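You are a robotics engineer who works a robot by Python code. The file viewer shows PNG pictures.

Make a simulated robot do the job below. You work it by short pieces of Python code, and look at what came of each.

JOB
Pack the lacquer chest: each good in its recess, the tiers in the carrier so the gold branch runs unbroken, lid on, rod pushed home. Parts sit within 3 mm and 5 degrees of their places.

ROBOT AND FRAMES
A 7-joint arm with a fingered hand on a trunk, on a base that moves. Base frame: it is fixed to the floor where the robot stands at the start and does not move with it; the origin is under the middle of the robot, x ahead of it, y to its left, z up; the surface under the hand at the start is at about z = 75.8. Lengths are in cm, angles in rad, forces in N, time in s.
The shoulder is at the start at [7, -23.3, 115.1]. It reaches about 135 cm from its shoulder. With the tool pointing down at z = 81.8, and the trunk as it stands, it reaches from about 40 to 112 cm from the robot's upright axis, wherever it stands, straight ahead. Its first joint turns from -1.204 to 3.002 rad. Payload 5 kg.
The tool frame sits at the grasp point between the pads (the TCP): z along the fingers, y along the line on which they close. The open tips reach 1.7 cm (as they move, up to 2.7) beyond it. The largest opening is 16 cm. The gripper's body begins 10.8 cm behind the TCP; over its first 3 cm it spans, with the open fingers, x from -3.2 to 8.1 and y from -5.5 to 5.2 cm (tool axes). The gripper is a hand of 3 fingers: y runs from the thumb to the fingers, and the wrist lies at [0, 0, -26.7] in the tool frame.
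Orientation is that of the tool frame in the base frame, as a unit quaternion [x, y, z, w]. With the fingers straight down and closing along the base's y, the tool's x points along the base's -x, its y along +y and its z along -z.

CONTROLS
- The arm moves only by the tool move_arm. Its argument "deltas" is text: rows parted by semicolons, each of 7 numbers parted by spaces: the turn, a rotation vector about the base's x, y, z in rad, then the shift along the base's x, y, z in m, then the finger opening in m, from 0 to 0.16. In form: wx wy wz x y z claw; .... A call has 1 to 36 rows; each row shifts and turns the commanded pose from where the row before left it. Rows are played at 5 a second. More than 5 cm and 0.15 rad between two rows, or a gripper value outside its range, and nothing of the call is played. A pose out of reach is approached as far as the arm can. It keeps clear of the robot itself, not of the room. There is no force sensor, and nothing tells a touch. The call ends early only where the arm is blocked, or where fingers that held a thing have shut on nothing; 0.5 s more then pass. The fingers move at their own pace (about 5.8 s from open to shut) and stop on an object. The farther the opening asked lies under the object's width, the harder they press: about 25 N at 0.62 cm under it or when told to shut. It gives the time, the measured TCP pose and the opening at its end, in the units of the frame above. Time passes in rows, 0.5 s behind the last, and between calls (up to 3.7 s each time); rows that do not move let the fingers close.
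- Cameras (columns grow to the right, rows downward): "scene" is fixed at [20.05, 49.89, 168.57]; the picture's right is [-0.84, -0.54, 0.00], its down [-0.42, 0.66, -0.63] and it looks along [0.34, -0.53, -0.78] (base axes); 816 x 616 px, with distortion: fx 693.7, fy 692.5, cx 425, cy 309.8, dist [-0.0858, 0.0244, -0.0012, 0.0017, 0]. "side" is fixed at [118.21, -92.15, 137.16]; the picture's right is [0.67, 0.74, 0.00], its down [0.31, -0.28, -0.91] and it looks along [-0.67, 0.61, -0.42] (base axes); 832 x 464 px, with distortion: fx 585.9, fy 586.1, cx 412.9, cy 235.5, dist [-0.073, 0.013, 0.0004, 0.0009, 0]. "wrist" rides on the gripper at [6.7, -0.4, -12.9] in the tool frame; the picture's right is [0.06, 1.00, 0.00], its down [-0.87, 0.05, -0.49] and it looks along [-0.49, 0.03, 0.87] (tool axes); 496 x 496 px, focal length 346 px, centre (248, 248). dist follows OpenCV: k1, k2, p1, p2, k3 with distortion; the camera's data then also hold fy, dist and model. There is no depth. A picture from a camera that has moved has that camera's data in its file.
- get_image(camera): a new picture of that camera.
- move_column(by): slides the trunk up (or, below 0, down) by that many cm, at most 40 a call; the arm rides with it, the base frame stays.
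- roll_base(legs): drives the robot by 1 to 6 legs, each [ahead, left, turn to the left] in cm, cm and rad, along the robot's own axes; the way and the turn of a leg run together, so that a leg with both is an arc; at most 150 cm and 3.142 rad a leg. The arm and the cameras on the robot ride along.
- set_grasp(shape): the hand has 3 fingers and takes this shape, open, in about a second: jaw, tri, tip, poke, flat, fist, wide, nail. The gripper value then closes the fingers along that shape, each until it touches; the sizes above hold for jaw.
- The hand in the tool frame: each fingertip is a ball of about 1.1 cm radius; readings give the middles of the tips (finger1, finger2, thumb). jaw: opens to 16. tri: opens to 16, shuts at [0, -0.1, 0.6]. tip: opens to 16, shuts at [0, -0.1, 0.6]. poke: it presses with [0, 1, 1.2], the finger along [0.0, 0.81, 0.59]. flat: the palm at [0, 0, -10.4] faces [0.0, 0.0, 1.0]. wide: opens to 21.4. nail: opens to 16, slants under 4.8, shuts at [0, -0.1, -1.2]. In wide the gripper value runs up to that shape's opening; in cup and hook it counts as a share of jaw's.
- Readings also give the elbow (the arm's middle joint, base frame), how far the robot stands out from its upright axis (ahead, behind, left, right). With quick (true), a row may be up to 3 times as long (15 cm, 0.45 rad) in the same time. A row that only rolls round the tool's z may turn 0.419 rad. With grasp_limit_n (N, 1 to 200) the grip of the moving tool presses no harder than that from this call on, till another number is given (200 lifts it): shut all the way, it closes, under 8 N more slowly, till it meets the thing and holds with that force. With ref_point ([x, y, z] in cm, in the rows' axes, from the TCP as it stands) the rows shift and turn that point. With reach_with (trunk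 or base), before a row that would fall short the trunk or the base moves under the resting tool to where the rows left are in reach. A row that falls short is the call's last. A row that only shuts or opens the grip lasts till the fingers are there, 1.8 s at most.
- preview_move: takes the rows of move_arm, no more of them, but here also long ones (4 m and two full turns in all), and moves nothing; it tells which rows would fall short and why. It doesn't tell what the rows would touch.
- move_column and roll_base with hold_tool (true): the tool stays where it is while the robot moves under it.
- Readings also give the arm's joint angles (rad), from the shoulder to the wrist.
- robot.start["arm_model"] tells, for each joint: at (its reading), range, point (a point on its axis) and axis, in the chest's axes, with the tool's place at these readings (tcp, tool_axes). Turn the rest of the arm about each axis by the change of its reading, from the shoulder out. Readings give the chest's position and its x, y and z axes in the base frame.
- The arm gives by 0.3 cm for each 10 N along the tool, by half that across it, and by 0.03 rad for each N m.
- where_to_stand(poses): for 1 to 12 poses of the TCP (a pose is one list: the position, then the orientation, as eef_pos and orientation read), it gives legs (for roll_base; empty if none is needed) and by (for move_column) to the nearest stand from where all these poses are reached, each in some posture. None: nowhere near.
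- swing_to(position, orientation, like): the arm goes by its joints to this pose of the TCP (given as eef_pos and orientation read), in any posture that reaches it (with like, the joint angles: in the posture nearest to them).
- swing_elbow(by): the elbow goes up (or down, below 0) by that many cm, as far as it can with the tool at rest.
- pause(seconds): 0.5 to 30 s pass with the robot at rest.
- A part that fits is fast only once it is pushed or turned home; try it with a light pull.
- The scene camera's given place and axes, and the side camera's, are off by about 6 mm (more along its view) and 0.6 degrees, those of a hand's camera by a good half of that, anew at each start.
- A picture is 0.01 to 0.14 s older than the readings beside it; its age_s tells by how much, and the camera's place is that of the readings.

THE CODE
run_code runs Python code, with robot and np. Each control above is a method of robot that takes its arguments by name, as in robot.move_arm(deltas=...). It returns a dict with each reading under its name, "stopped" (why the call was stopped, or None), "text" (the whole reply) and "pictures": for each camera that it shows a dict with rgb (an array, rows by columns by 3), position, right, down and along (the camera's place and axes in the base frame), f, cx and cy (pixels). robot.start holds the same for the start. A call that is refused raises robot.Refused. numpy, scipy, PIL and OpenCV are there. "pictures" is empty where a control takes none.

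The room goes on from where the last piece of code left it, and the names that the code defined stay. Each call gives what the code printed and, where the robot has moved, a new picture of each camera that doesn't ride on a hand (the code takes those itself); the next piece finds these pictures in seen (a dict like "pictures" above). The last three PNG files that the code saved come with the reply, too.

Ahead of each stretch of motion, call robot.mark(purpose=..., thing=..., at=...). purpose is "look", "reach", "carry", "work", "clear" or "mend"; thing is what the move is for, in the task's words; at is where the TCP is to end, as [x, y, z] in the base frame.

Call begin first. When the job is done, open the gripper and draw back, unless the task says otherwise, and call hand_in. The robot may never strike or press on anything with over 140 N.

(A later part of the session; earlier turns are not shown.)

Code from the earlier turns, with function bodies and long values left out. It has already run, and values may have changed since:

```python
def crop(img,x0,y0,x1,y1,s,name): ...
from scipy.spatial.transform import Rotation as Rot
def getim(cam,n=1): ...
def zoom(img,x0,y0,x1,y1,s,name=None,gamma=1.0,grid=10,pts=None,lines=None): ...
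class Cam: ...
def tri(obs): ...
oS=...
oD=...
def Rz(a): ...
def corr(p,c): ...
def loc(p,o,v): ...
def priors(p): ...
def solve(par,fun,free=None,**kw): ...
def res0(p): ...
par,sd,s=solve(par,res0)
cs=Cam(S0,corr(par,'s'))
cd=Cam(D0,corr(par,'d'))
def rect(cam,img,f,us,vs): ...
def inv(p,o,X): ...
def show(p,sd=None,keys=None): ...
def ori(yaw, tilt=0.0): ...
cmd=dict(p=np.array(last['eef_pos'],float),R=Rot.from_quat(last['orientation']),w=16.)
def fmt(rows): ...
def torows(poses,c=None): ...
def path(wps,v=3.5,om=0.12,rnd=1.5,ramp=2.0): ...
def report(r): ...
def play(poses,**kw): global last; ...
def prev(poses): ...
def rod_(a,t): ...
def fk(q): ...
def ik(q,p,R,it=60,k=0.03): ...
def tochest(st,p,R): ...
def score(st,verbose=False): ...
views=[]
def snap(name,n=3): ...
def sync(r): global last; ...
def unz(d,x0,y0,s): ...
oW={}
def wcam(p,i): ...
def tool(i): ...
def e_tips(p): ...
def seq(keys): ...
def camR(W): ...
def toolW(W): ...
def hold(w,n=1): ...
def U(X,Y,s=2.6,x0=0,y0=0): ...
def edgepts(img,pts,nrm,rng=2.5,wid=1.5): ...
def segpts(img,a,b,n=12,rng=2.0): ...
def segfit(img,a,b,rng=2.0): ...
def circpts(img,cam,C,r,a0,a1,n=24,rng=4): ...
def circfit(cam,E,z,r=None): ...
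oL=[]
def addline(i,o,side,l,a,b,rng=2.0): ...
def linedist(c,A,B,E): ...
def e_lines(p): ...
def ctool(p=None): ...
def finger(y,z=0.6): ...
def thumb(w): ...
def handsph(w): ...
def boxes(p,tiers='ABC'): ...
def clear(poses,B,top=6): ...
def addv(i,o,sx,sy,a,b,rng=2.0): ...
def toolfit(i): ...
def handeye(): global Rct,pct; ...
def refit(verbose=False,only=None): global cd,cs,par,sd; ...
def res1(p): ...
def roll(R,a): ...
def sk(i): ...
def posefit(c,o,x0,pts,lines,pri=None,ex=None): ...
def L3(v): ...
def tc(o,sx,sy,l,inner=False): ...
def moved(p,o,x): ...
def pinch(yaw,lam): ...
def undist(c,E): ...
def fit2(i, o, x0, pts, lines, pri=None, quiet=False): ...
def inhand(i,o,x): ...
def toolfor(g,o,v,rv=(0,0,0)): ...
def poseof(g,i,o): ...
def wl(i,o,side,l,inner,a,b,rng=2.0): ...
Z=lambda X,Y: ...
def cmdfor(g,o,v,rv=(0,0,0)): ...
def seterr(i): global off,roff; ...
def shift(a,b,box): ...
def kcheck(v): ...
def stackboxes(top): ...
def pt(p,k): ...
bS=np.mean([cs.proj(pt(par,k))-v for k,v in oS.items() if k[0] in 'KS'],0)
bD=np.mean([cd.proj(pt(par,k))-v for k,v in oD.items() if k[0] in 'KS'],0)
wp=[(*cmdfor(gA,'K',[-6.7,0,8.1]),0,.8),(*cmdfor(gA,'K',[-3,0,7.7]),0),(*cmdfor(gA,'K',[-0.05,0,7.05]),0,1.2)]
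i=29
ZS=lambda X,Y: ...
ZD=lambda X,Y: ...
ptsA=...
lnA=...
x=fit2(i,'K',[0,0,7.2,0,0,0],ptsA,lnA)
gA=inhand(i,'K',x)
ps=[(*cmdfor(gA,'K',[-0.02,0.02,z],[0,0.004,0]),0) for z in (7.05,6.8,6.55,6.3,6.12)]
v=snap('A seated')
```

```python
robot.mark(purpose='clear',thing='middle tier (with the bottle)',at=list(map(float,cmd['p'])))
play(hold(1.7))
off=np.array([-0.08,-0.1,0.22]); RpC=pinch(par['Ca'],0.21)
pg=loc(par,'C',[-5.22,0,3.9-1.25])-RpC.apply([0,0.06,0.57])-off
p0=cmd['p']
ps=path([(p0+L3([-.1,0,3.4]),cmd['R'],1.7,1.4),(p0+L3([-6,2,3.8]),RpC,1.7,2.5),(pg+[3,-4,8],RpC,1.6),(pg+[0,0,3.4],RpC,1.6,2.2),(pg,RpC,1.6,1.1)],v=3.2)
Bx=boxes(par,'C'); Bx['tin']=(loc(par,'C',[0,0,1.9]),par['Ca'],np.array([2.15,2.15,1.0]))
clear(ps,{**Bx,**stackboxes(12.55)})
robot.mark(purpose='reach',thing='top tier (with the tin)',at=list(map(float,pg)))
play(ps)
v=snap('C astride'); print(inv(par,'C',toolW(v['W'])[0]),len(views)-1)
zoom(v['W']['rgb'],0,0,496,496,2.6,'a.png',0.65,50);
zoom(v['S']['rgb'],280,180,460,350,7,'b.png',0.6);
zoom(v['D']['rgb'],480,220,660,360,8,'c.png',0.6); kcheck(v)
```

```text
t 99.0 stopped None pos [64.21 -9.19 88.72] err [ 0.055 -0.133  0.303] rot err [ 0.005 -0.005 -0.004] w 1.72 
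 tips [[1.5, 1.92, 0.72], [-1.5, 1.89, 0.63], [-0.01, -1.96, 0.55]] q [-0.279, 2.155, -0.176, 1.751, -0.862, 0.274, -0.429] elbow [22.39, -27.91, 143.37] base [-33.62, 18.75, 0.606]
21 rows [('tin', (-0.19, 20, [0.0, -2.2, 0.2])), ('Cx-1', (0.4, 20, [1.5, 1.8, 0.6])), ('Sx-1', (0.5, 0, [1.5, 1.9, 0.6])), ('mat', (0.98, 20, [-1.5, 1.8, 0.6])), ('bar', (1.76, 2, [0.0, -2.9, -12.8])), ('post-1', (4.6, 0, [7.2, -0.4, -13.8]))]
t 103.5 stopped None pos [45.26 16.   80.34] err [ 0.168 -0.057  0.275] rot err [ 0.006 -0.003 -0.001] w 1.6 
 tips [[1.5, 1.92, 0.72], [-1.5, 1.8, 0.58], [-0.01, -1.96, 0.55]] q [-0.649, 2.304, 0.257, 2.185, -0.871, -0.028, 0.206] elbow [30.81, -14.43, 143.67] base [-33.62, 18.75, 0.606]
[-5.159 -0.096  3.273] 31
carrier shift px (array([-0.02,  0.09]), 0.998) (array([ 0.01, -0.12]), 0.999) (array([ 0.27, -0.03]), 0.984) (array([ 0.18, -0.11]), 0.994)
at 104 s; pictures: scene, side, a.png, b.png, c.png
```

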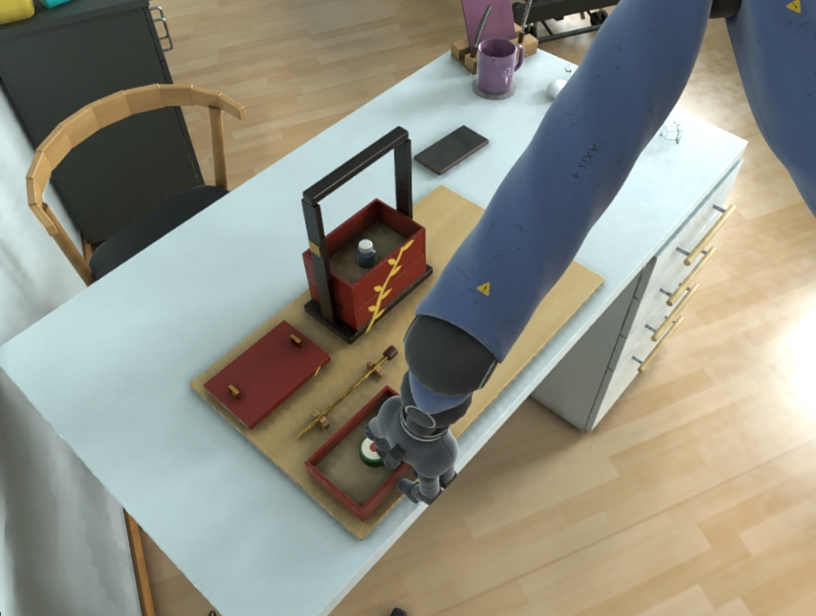

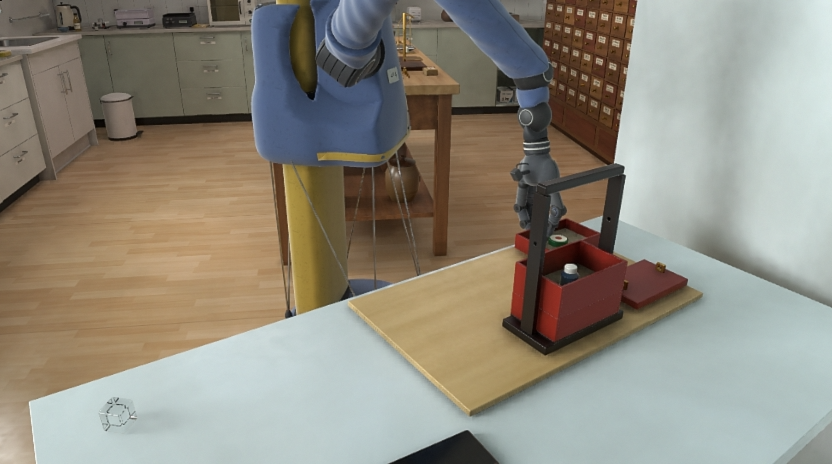

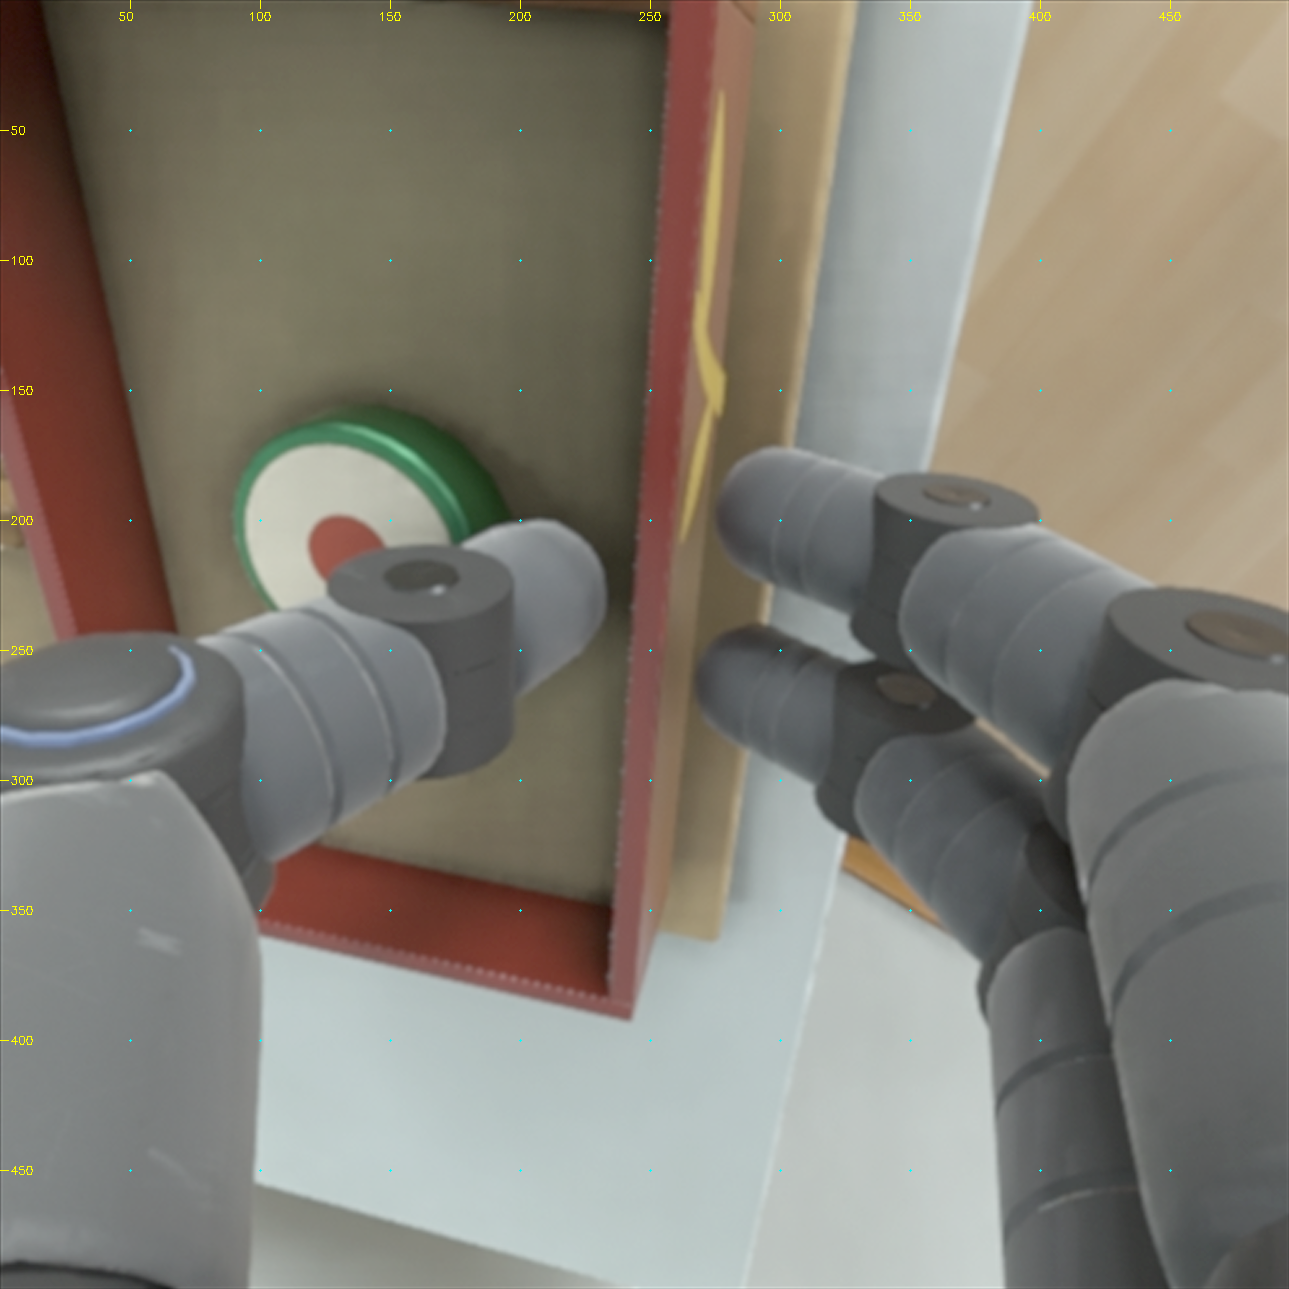

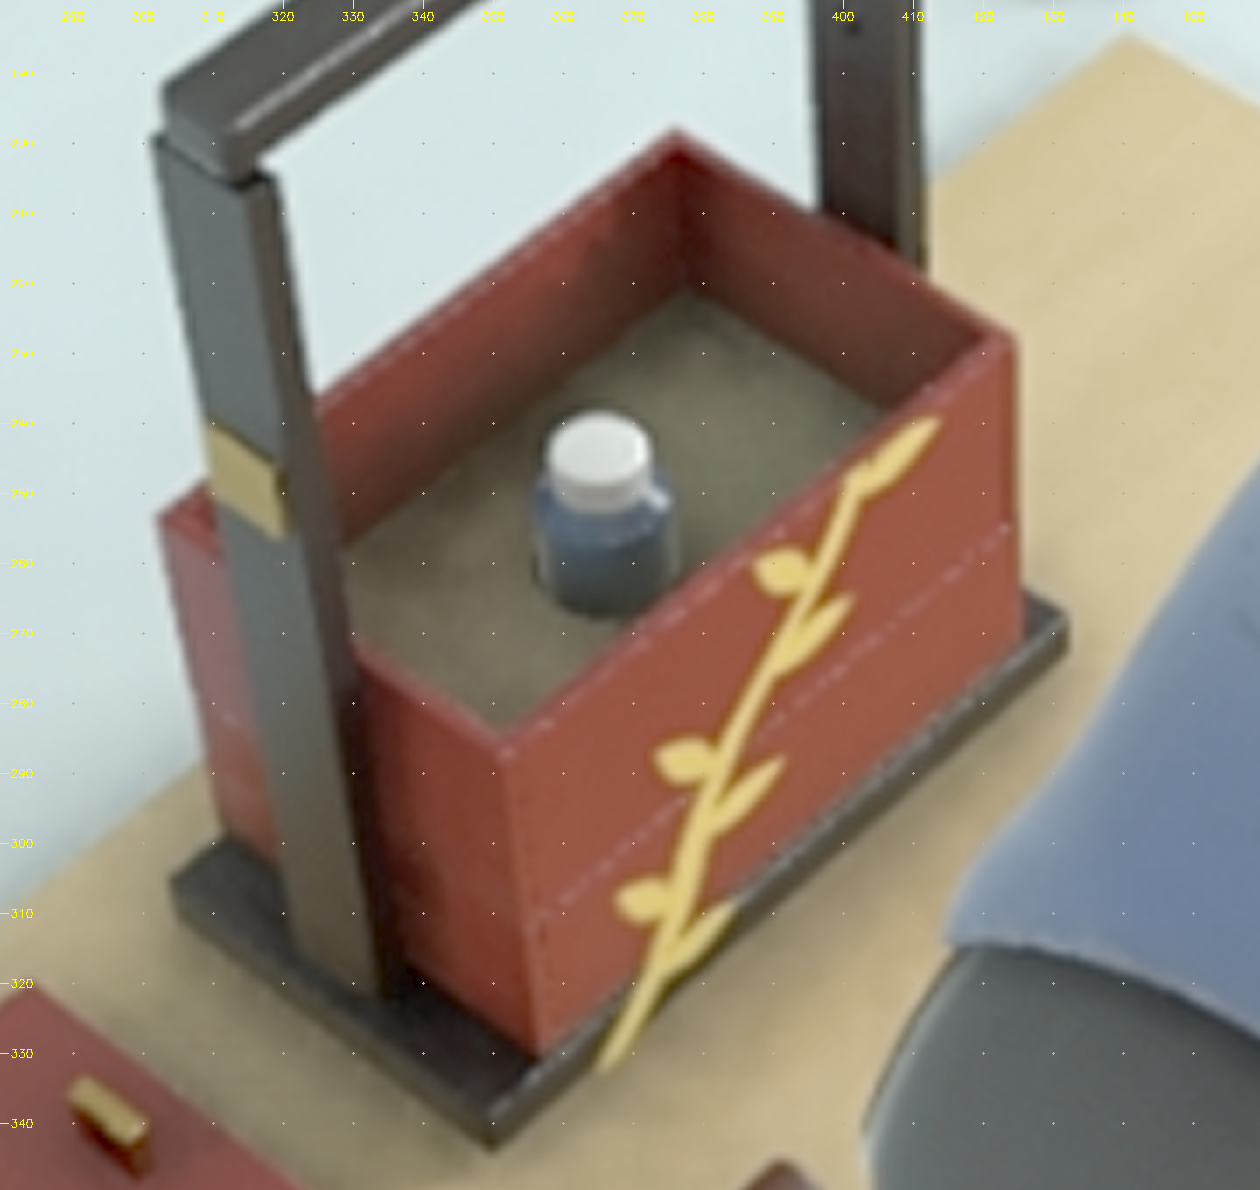

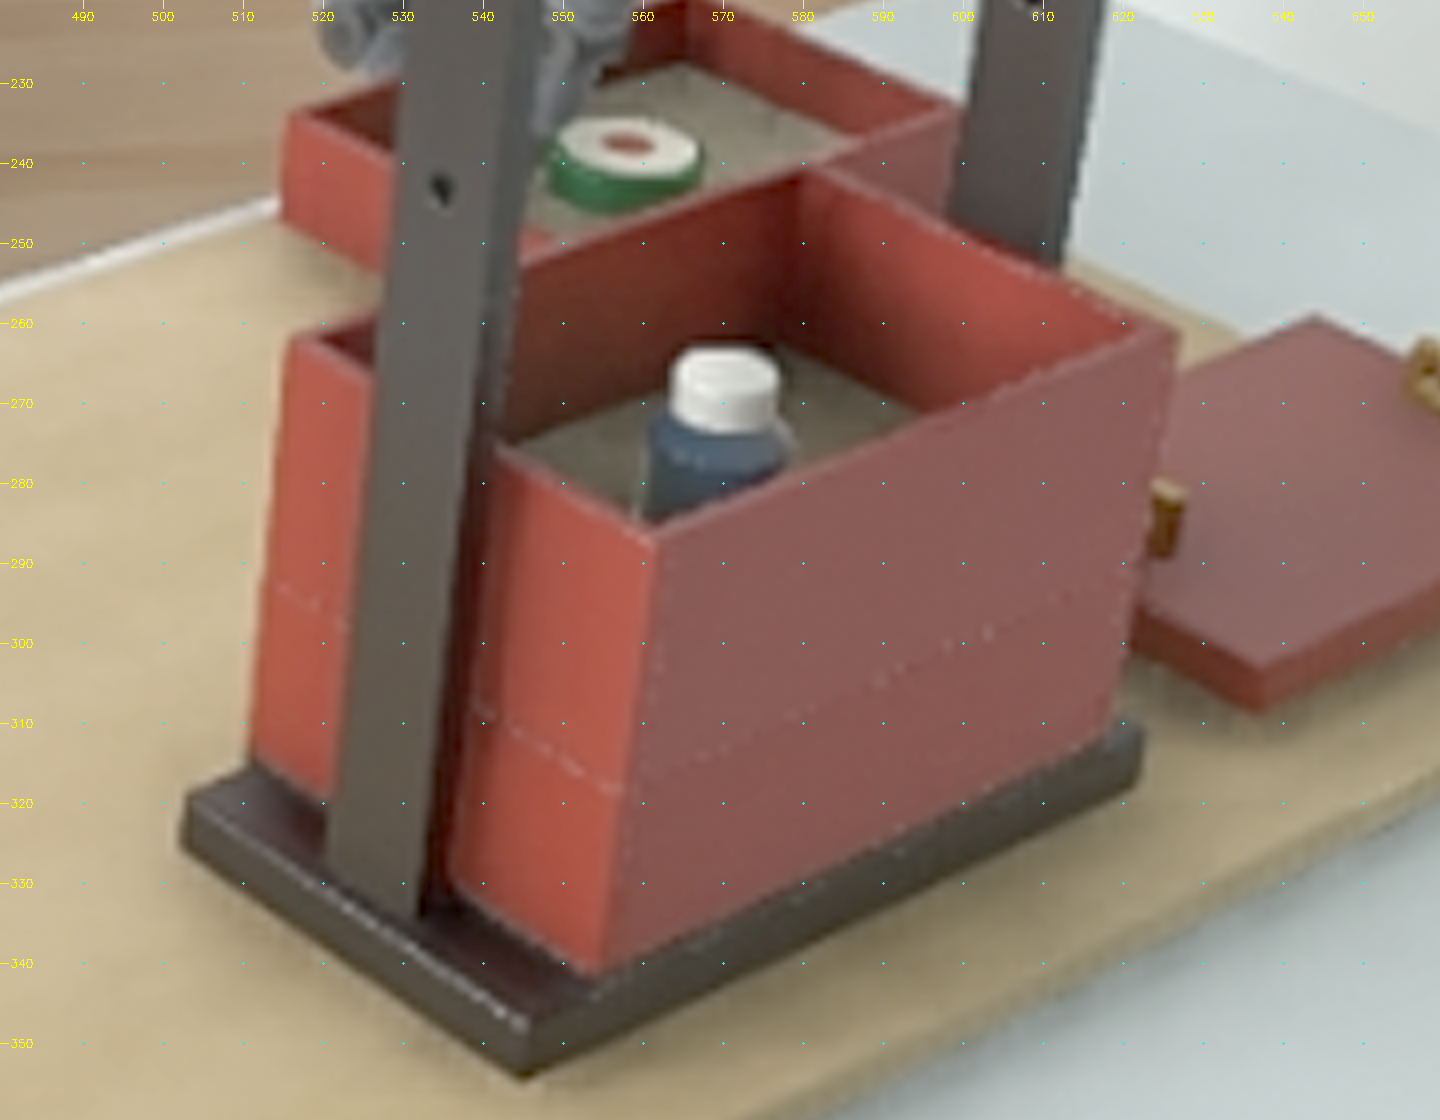

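```python
i=31
oW[i]=unz({('C',-1,1,'t'):(631,1021),('M',-1,1,'t'):(713,940)},0,0,2.6)
addline(i,'Ci','-x','t',(668,40),(637,560)); addline(i,'Ci','-x','t',(631,650),(609,985)); addline(i,'Ci','+x','b',(48,30),(177,620)); addline(i,'C','+x','t',(25,545),(53,632)); addline(i,'C','+y','t',(275,940),(615,1018)); addline(i,'Ci','+y','b',(335,846),(600,904)); addline(i,'C','-x','b',(754,40),(725,350))
for j in (29,): oW.pop(j)
oL[:]=[o for o in oL if o[0]!=29]
_pt4=pt
def pt(p,k):
    o,sx,sy,l=k
    if o=='SA': return loc(p,'K',[p['SA_x']+sx*p['W']/2,p['SA_y']+sy*p['Ln']/2,p['Kr']+p['hB']+(p['hA'] if l=='t' else 0)])
    return _pt4(p,k)
par.update(SA_x=0.,SA_y=0.)
oS.update({('SA',*k):tuple(U(*u,7,280,180)) for k,u in {(1,-1,'t'):(676,124),(-1,-1,'t'):(1018,338),(1,1,'t'):(156,517)}.items()})
oD.update({('SA',*k):tuple(U(*u,8,480,220)) for k,u in {(-1,-1,'t'):(285,339),(1,1,'t'):(1181,332),(1,-1,'t'):(656,545)}.items()})
refit(only=sk(i)+['SA_x','SA_y']); show(par,sd,['SA_x','SA_y'])
gC=inhand(i,'C',np.zeros(6))
off=np.array([-0.08,-0.18,0.2]); roff=Rot.from_rotvec([0.005,0.002,-0.002])
wp=[(*cmdfor(gC,'C',[0,0,2.0]),0,.9),(*cmdfor(gC,'C',[0.5,-2,7]),0,1.8),(*cmdfor(gC,'K',[-16,5,14]),0),(*cmdfor(gC,'K',[-11.5,0,14.2]),0),(*cmdfor(gC,'K',[-7.4,0,13.9]),0,1.5)]
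sv=dict(cmd); cmd['w']=0; ps=path(wp,v=2.5); cmd.update(sv)
clear(ps+[(*cmdfor(gC,'K',[0,0,13.2]),0)],boxes(par,''))
play(hold(0.0,3),grasp_limit_n=21)
robot.mark(purpose='carry',thing='top tier (with the tin)',at=list(map(float,cmdfor(gC,'K',[0,0,12.15])[0])))
play(ps)
v=snap('C before posts'); print(len(views)-1)
zoom(v['W']['rgb'],0,0,496,496,2.6,'a.png',0.65,50);
zoom(v['S']['rgb'],295,180,475,350,7,'b.png',0.6);
zoom(v['D']['rgb'],470,180,650,320,8,'c.png',0.6);
```

```text
rms 0.9731567027974447
31 [ 0.052  0.011  0.061 -0.621  0.896  1.122] [(('C', -1, 1, 't'), array([-0. ,  0.2])), (('M', -1, 1, 't'), array([0.7, 1.3]))] [(('Ci', -1, -1, 't'), array([ 0. , -0.2])), (('Ci', -1, -1, 't'), array([-0.2, -0.1])), (('Ci', 1, -1, 'b'), array([0.3, 0.2])), (('C', 1, -1, 't'), array([-0.2,  0. ])), (('C', -1, 1, 't'), array([-0., -0.])), (('Ci', -1, 1, 'b'), array([-0.2, -0. ])), (('C', -1, -1, 'b'), array([ 0.2, -0.2]))]
SA_x=0.070(0.040), SA_y=0.040(0.041)
tool err [-0.024 -0.161  0.217] [ 0.008 -0.001  0.002]
22 rows [('mat', (1.23, 0, [1.5, 1.0, 0.6])), ('bar', (1.23, 21, [0.0, -4.0, -9.1])), ('post-1', (5.03, 21, [7.2, -0.4, -13.8])), ('post1', (6.85, 21, [0.0, -2.9, -12.8])), ('Kbase', (12.87, 21, [1.5, 1.0, 0.6]))]
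t 105.1 stopped None pos [45.22 16.03 80.27] err [ 0.128 -0.027  0.205] rot err [ 0.008 -0.002 -0.   ] w 0.27 
 tips [[1.51, 1.11, 0.68], [-1.43, 1.09, 0.63], [-0.01, -1.18, 0.37]] q [-0.649, 2.304, 0.257, 2.185, -0.869, -0.024, 0.204] elbow [30.31, -14.99, 143.42] base [-33.62, 18.75, 0.606]
t 109.8 stopped None pos [56.97 -8.15 94.3 ] err [ 0.011 -0.184  0.318] rot err [ 0.006  0.003 -0.004] w 0.25 
 tips [[1.51, 1.11, 0.68], [-1.43, 1.09, 0.63], [-0.01, -1.18, 0.37]] q [-0.044, 2.11, -0.183, 1.915, -1.072, 0.234, -0.394] elbow [17.38, -33.05, 143.17] base [-33.62, 18.75, 0.606]
32
at 110 s; pictures: scene, side, a.png, b.png, c.png
```

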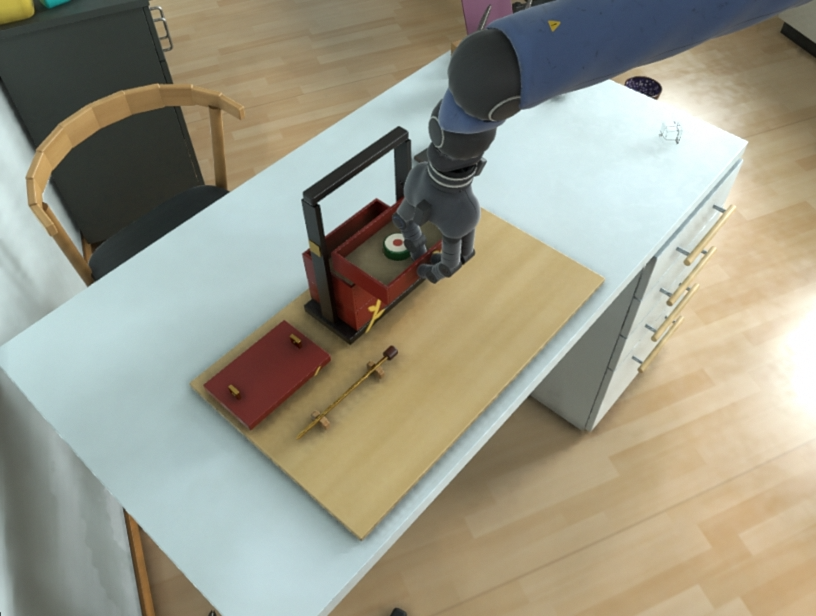

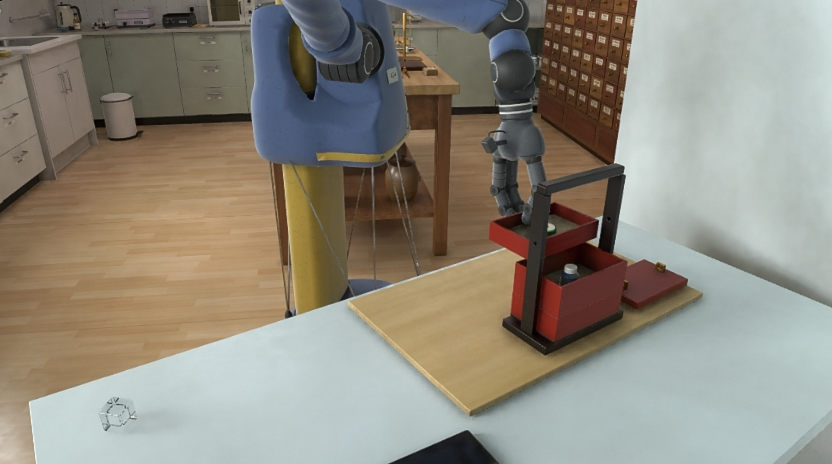

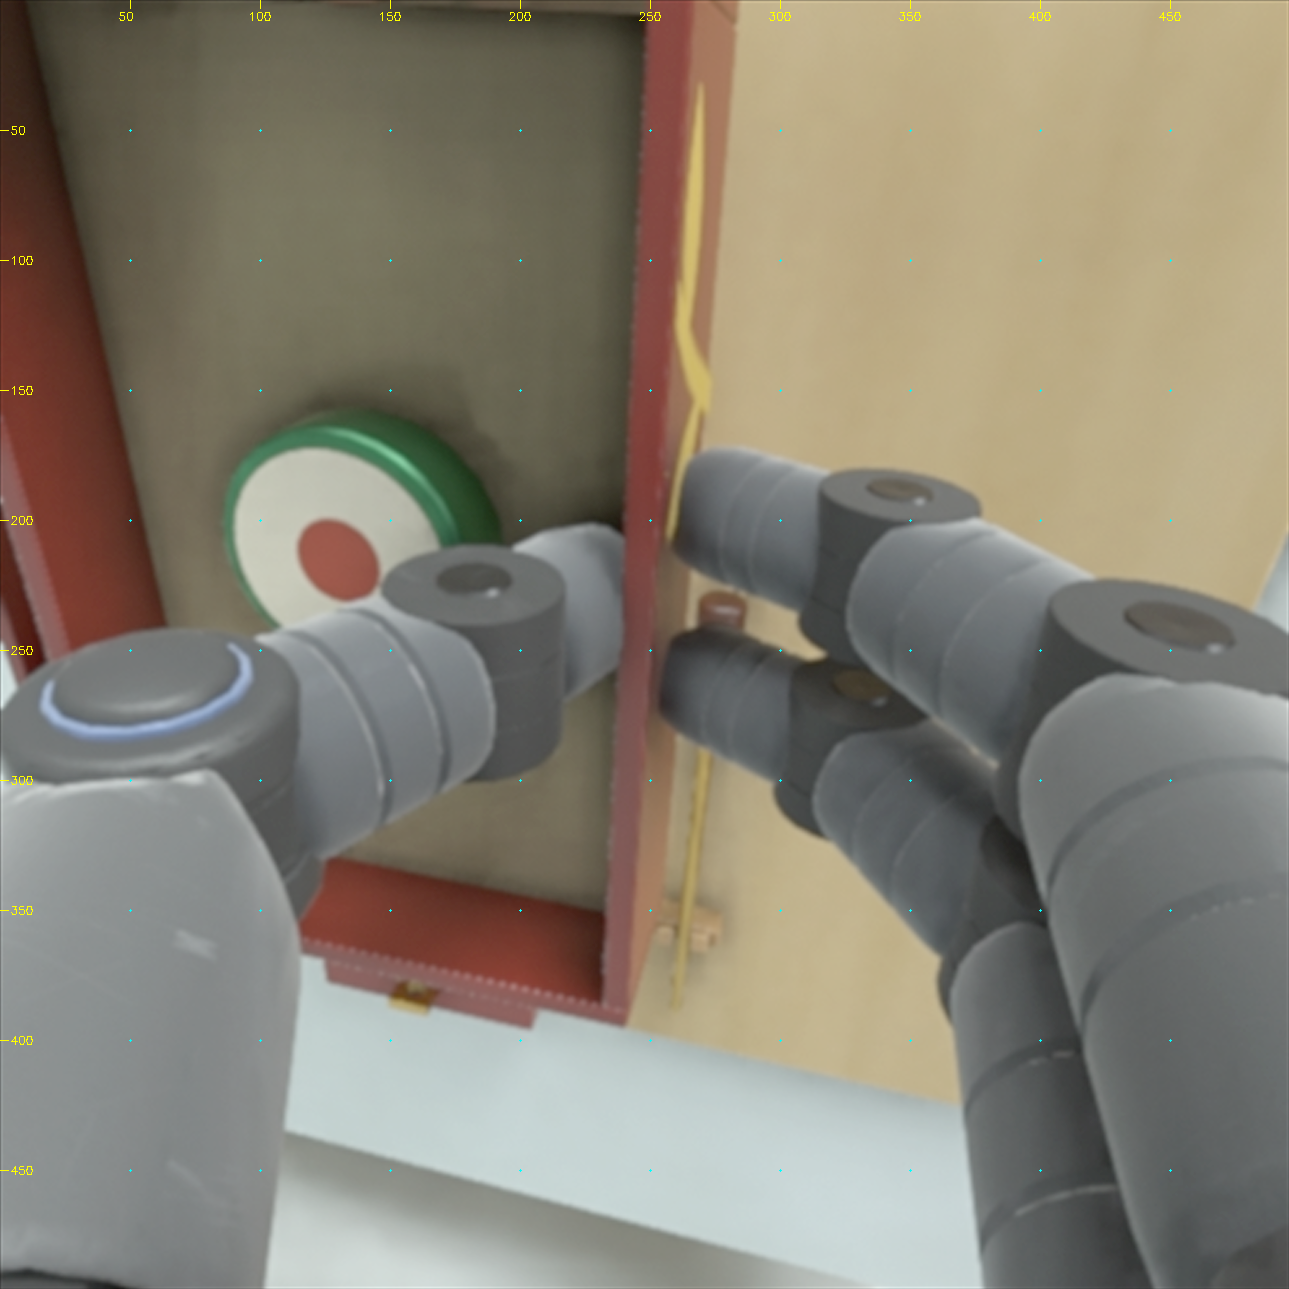

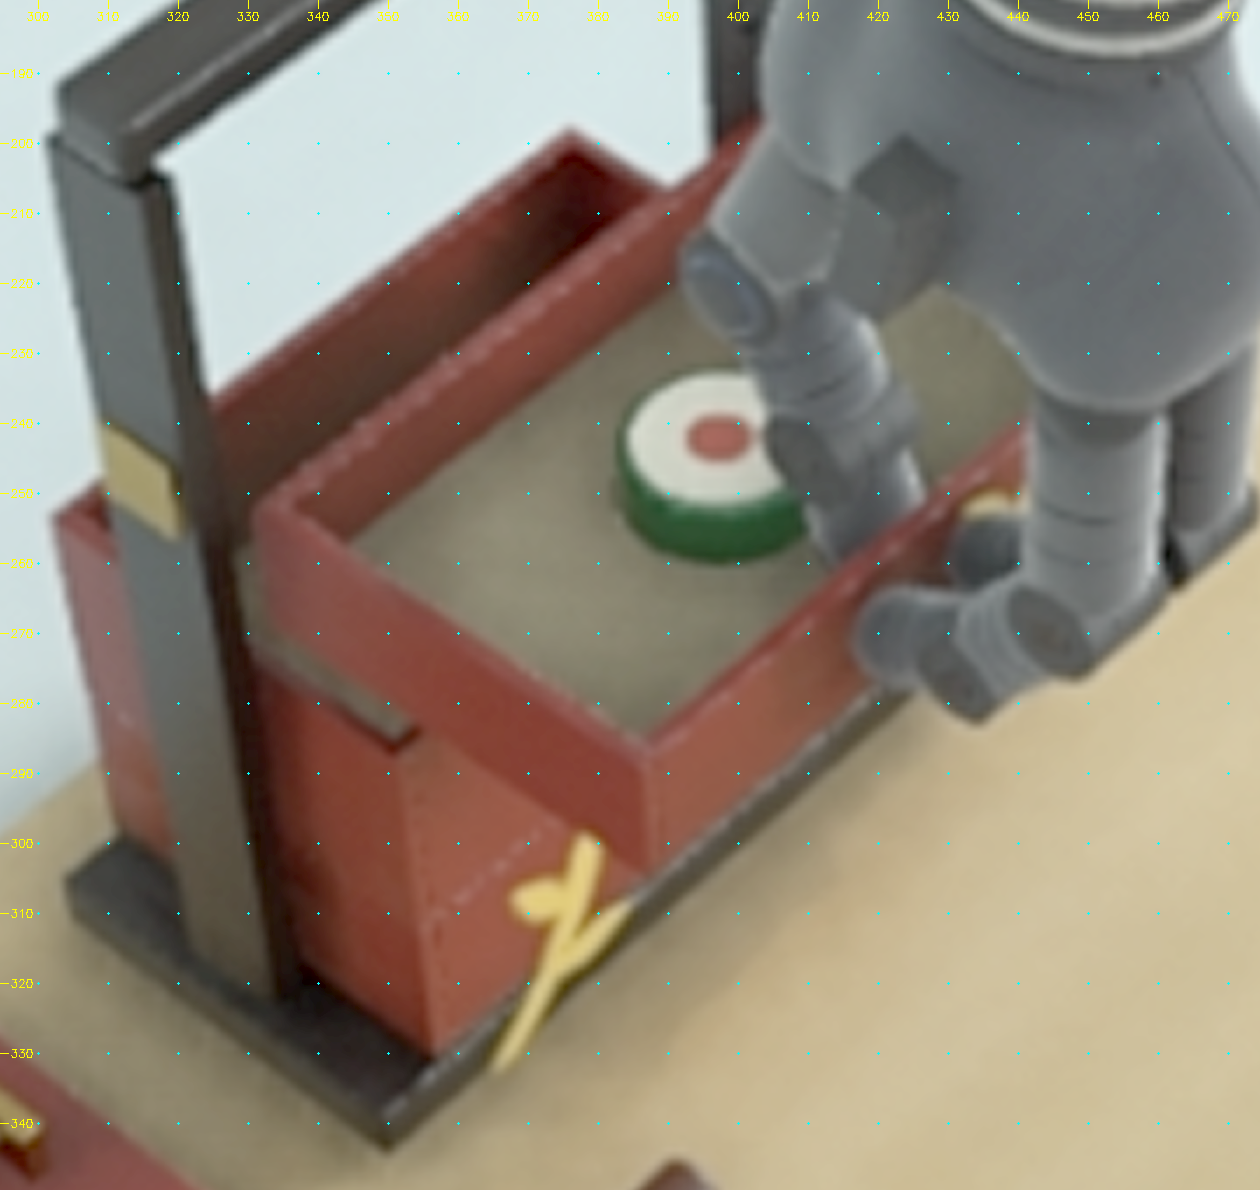

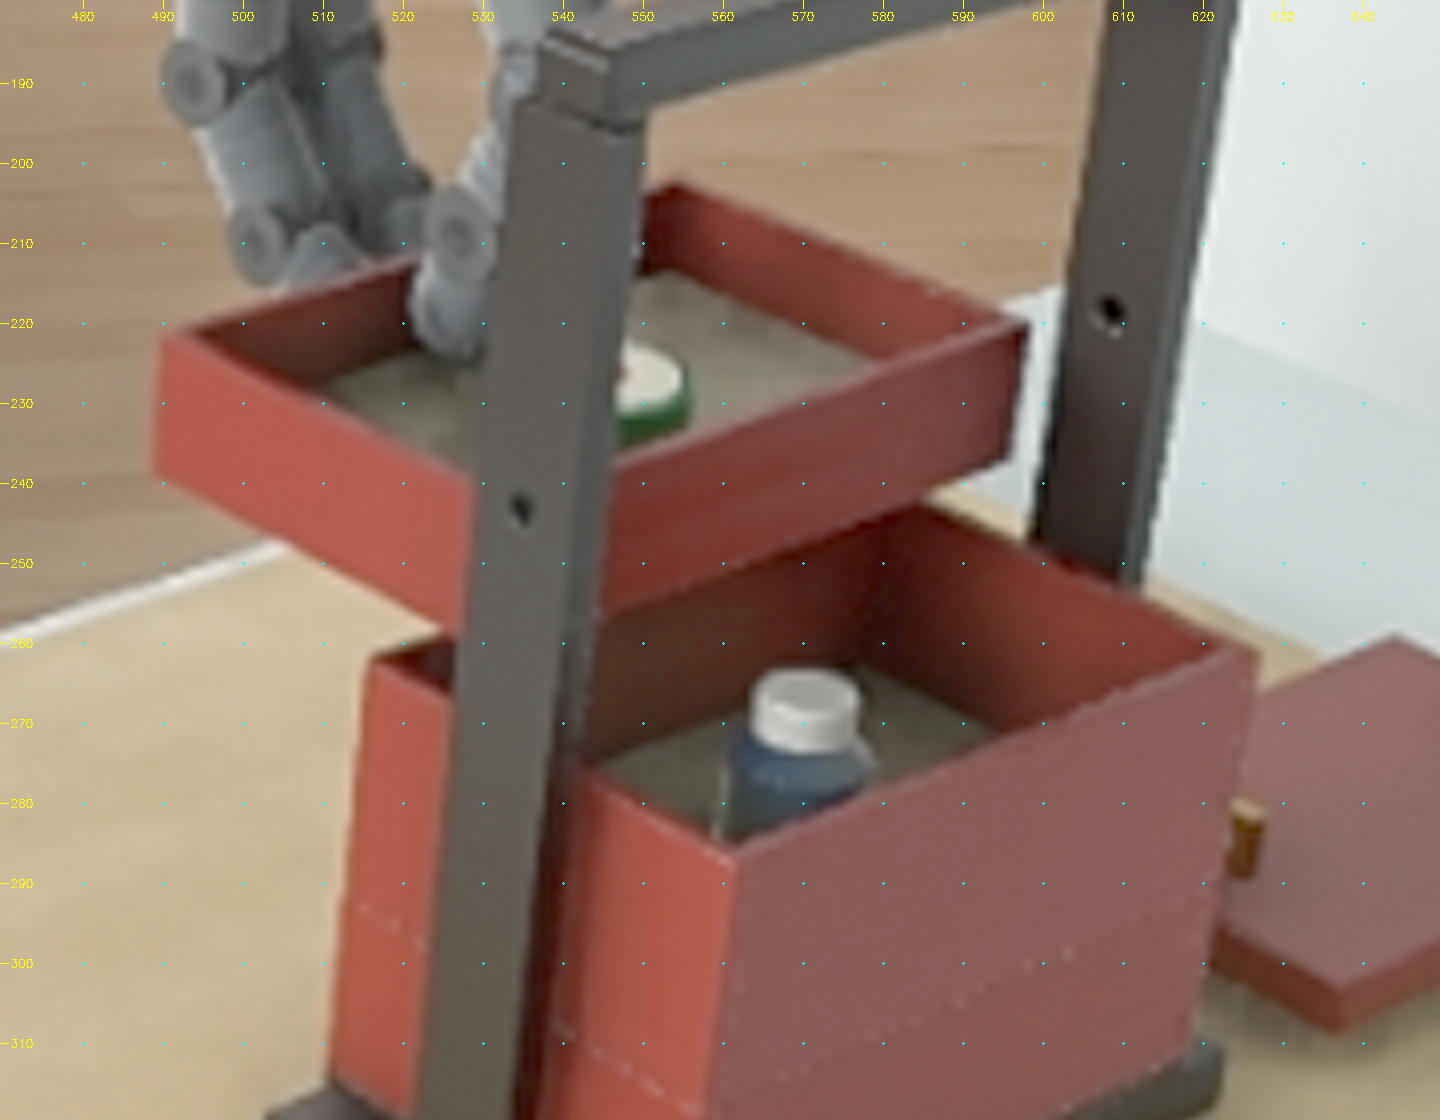

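```python
import inspect
i=32
oW[i]=unz({('L',-1,1,'t'):(531,1029),('L',1,1,'t'):(327,979)},0,0,2.6)
pts=[('w',tc('C',-1,1,'t'),U(625,1028))]
for k,uv in {(1,1,'t'):(252,510),(1,1,'b'):(272,620),(-1,1,'t'):(642,756)}.items(): pts.append(('s',tc('C',*k),U(*uv,7,295,180)+bS))
for k,uv in {(-1,-1,'t'):(159,331),(-1,-1,'b'):(150,471),(-1,1,'t'):(678,177),(1,1,'t'):(1029,321),(1,1,'b'):(1010,457)}.items(): pts.append(('d',tc('C',*k),U(*uv,8,470,180)+bD))
lines=[wl(i,'C','-x','t',True,(646,40),(624,515)),wl(i,'C','-x','t',True,(616,700),(603,990)),wl(i,'C','+x','b',True,(33,30),(167,620)),wl(i,'C','+x','t',False,(3,525),(44,660)),wl(i,'C','+y','b',True,(345,859),(595,912)),wl(i,'C','+y','t',False,(545,1010),(615,1026))]
print(poseof(gC,i,'K'))
x=fit2(i,'K',[-7.4,0,13.9,0,0,0],pts,lines)
gC0=gC; gC=inhand(i,'K',x); seterr(i)
v=views[i]
def tierlines(cam,o,x,fr='K'):
    T=lambda v: loc(par,fr,x[:3]+Rot.from_rotvec(x[3:6]).apply(v))
    L=[]
    cs_=[(-1,-1),(1,-1),(1,1),(-1,1)]
    for j in range(4):
        for l in 'tb': L.append((cam.proj(T(tc(o,*cs_[j],l))),cam.proj(T(tc(o,*cs_[(j+1)%4],l)))))
    return L
zoom(v['W']['rgb'],0,0,496,496,2.6,'a.png',0.7,0)
zoom(v['S']['rgb'],280,150,460,330,7,'b.png',0.7,0,lines=tierlines(cs,'C',x))
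zoom(v['D']['rgb'],470,180,650,340,7,'c.png',0.7,0,lines=tierlines(cd,'C',x));
```

```text
[-7.252 -0.107 13.974 -0.001  0.001 -0.004]
pose [-7.207 -0.001 14.055  0.011  0.005  0.01 ] sd [0.035 0.037 0.033 0.003 0.003 0.002] 
res [ 0.4  0.2  1.6 -1.4  0.5 -0.2  0.3  2.   0.3  0.1  0.5  0.2 -0.2 -1.5  0.8 -0.6  0.5  0.2  0.1 -0.1 -0.2 -0.6 -0.8 -1.3  1.1  1.3 -0.3 -0.3  0.2  0.4  1.8
  0.2  0.5  1.3  1.2  0.9  1.  -0.8  1.7 -0.8]
tool err [-0.011 -0.16   0.203] [ 0.005  0.004 -0.004]
at 110 s; pictures: a.png, b.png, c.png
```

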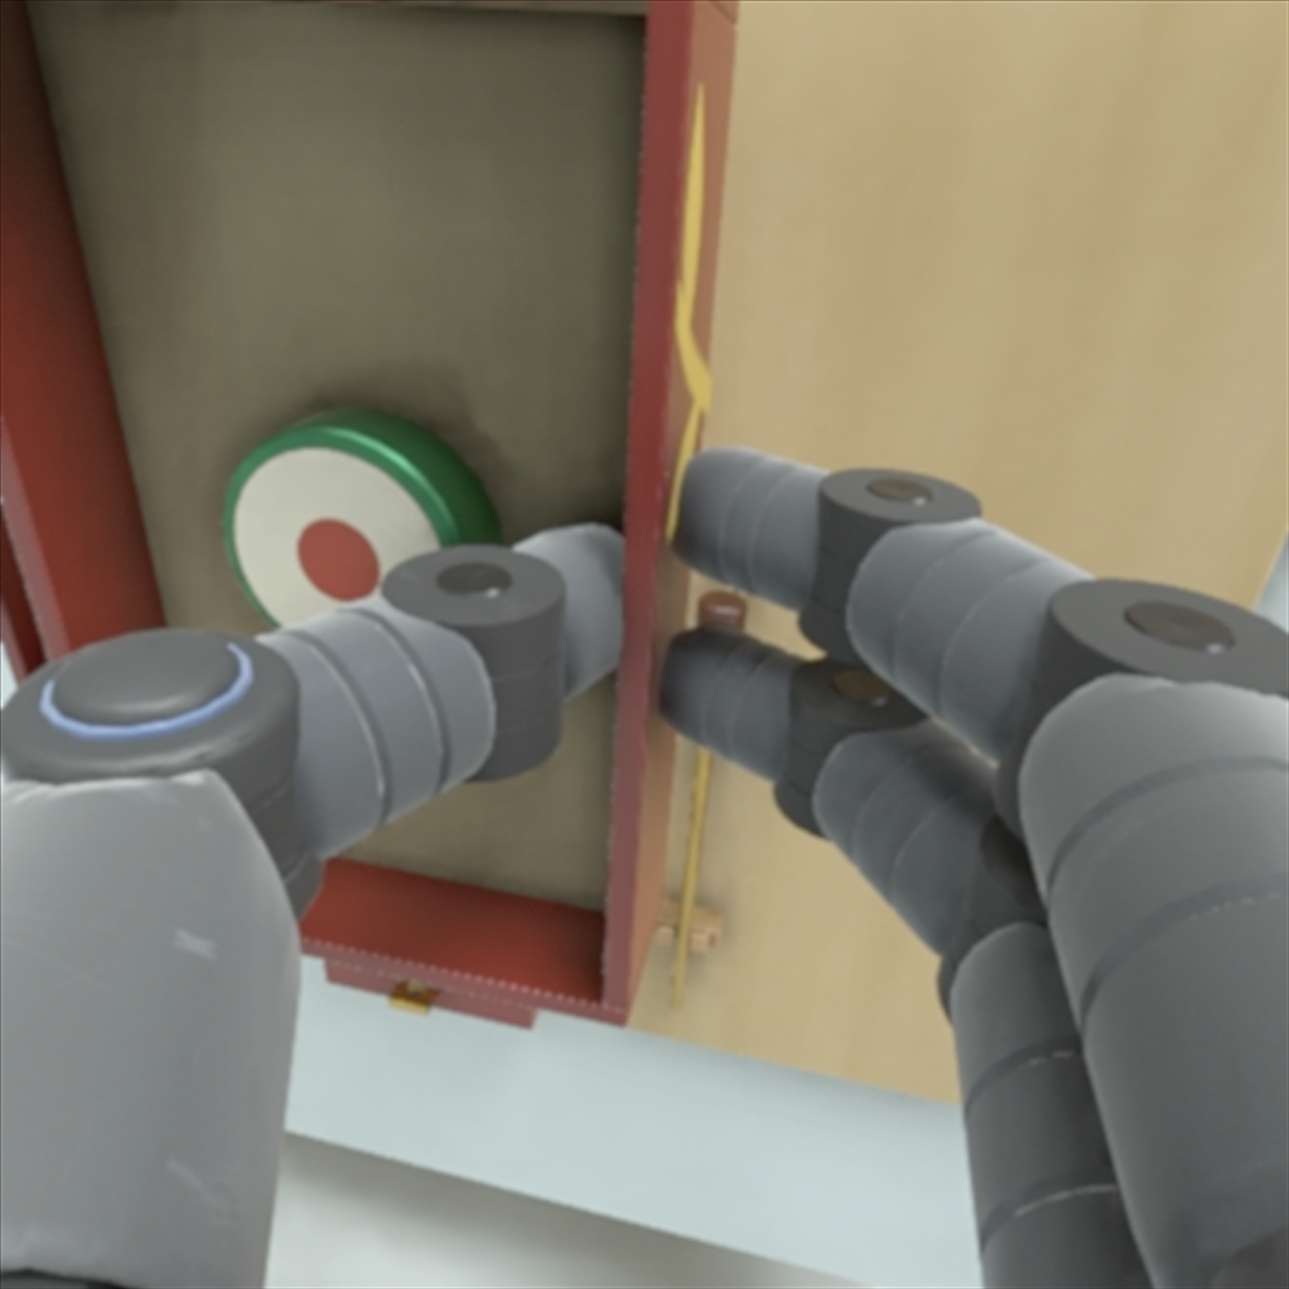

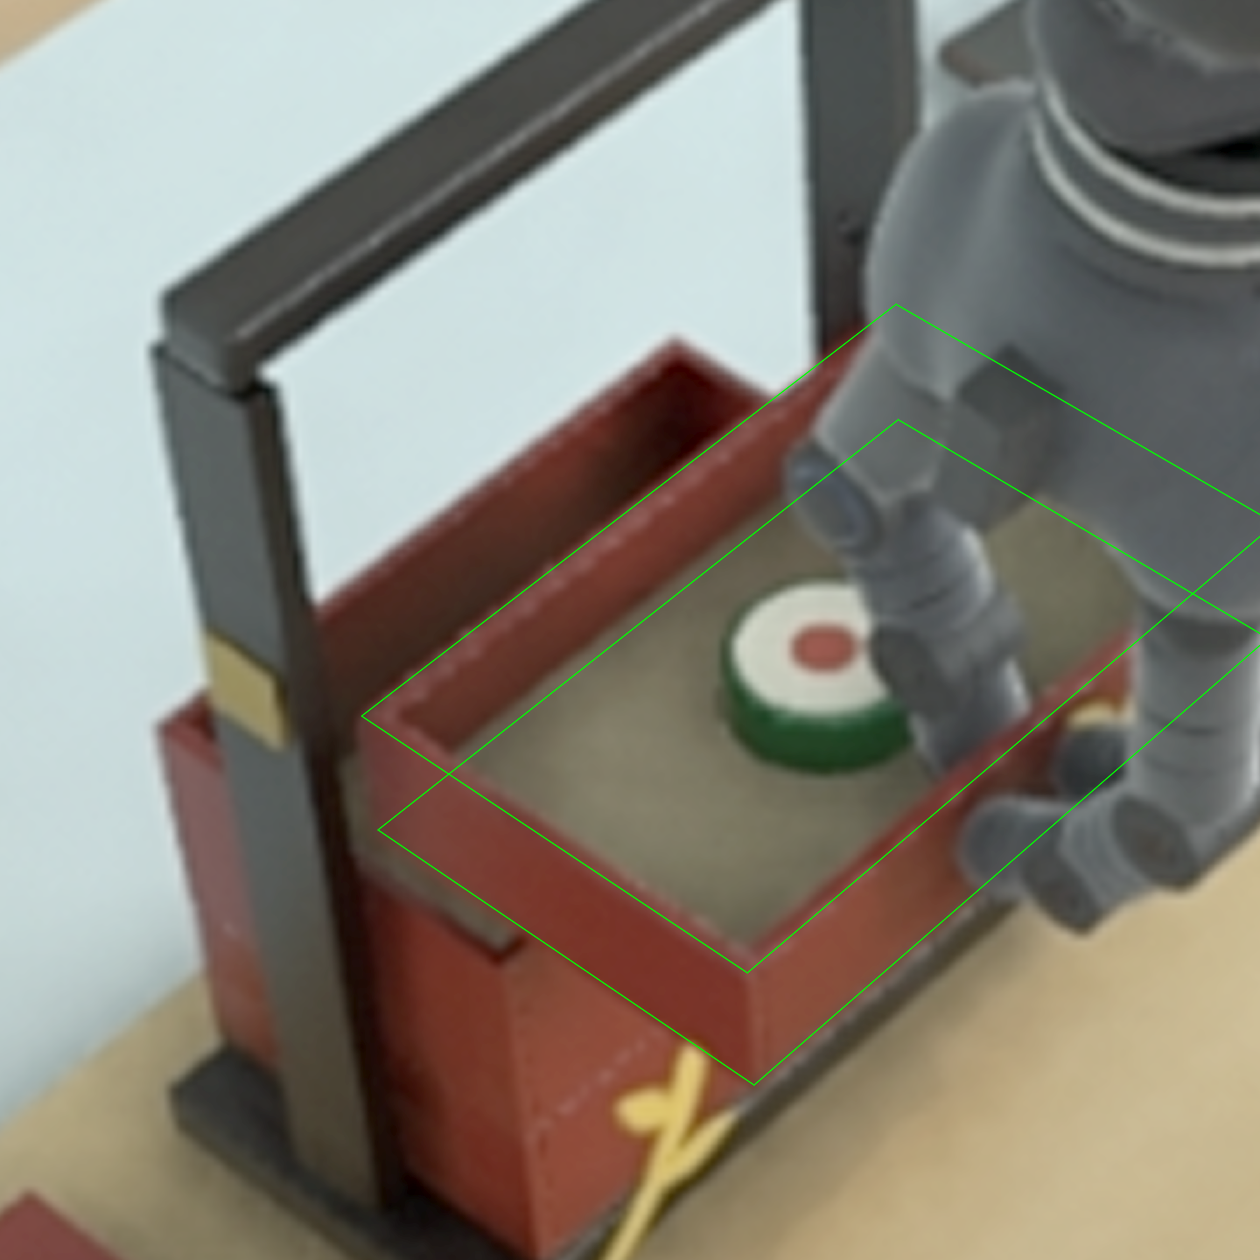

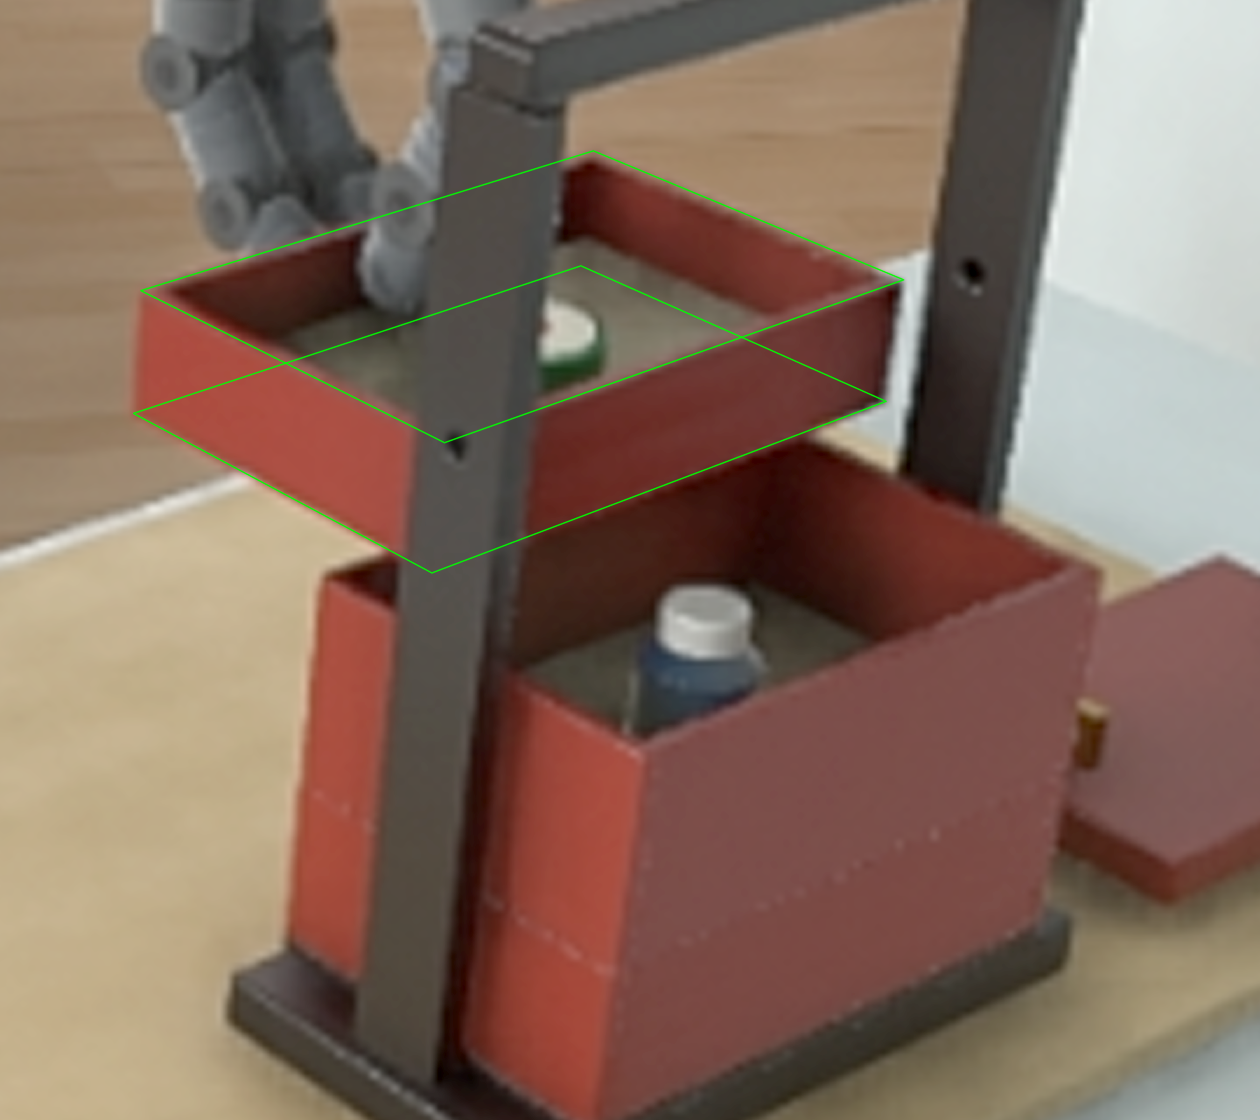

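```python
wps=[(*cmdfor(gC,'K',v_),0) for v_ in [(-6.6,0.02,13.95),(-3,0.03,13.55),(0.03,0.04,12.95)]]
ps=path(wps,v=1.6)
B=boxes(par,tiers=''); B.update(stackboxes(12.5))
clear(ps,B); prev(ps)
play(ps)
v=snap('C over stack'); i=len(views)-1; print(i); kcheck(v)
zoom(v['W']['rgb'],0,0,496,496,2.6,'a.png',0.7,0)
zoom(v['S']['rgb'],280,160,460,330,7,'b.png',0.7,0)
zoom(v['D']['rgb'],490,190,650,330,8,'c.png',0.7,0);
```

```text
8 rows [('Sx-1', (1.54, 7, [-1.5, 1.0, 0.6])), ('bar', (1.65, 7, [0.0, -3.8, -9.9])), ('post-1', (5.27, 7, [7.2, -0.4, -13.8])), ('Sy1', (5.63, 7, [-1.5, 1.0, 0.6])), ('Sy-1', (6.12, 7, [1.5, 1.0, 0.6])), ('post1', (6.64, 7, [0.0, -2.9, -12.8]))]
every row is in reach
fingertips at the last pose, as now bent (base frame): [[62.9, -10.4, 92.3], [63.4, -7.4, 92.3], [65.3, -9.2, 93.0]]
t 111.7 stopped None pos [64.15 -9.13 92.97] err [ 0.02  -0.282  0.119] rot err [ 0.006 -0.002 -0.   ] w 0.24 
 tips [[1.51, 1.11, 0.68], [-1.43, 1.09, 0.63], [-0.01, -1.18, 0.37]] q [-0.227, 2.119, -0.089, 1.738, -1.026, 0.264, -0.461] elbow [21.4, -29.82, 142.51] base [-33.62, 18.75, 0.606]
33
carrier shift px (array([-0.04, -0.14]), 0.965) (array([-0.05, -0.06]), 0.999) (array([ 0.26, -0.04]), 0.984) (array([ 0.15, -0.18]), 0.994)
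at 112 s; pictures: scene, side, a.png, b.png, c.png
```

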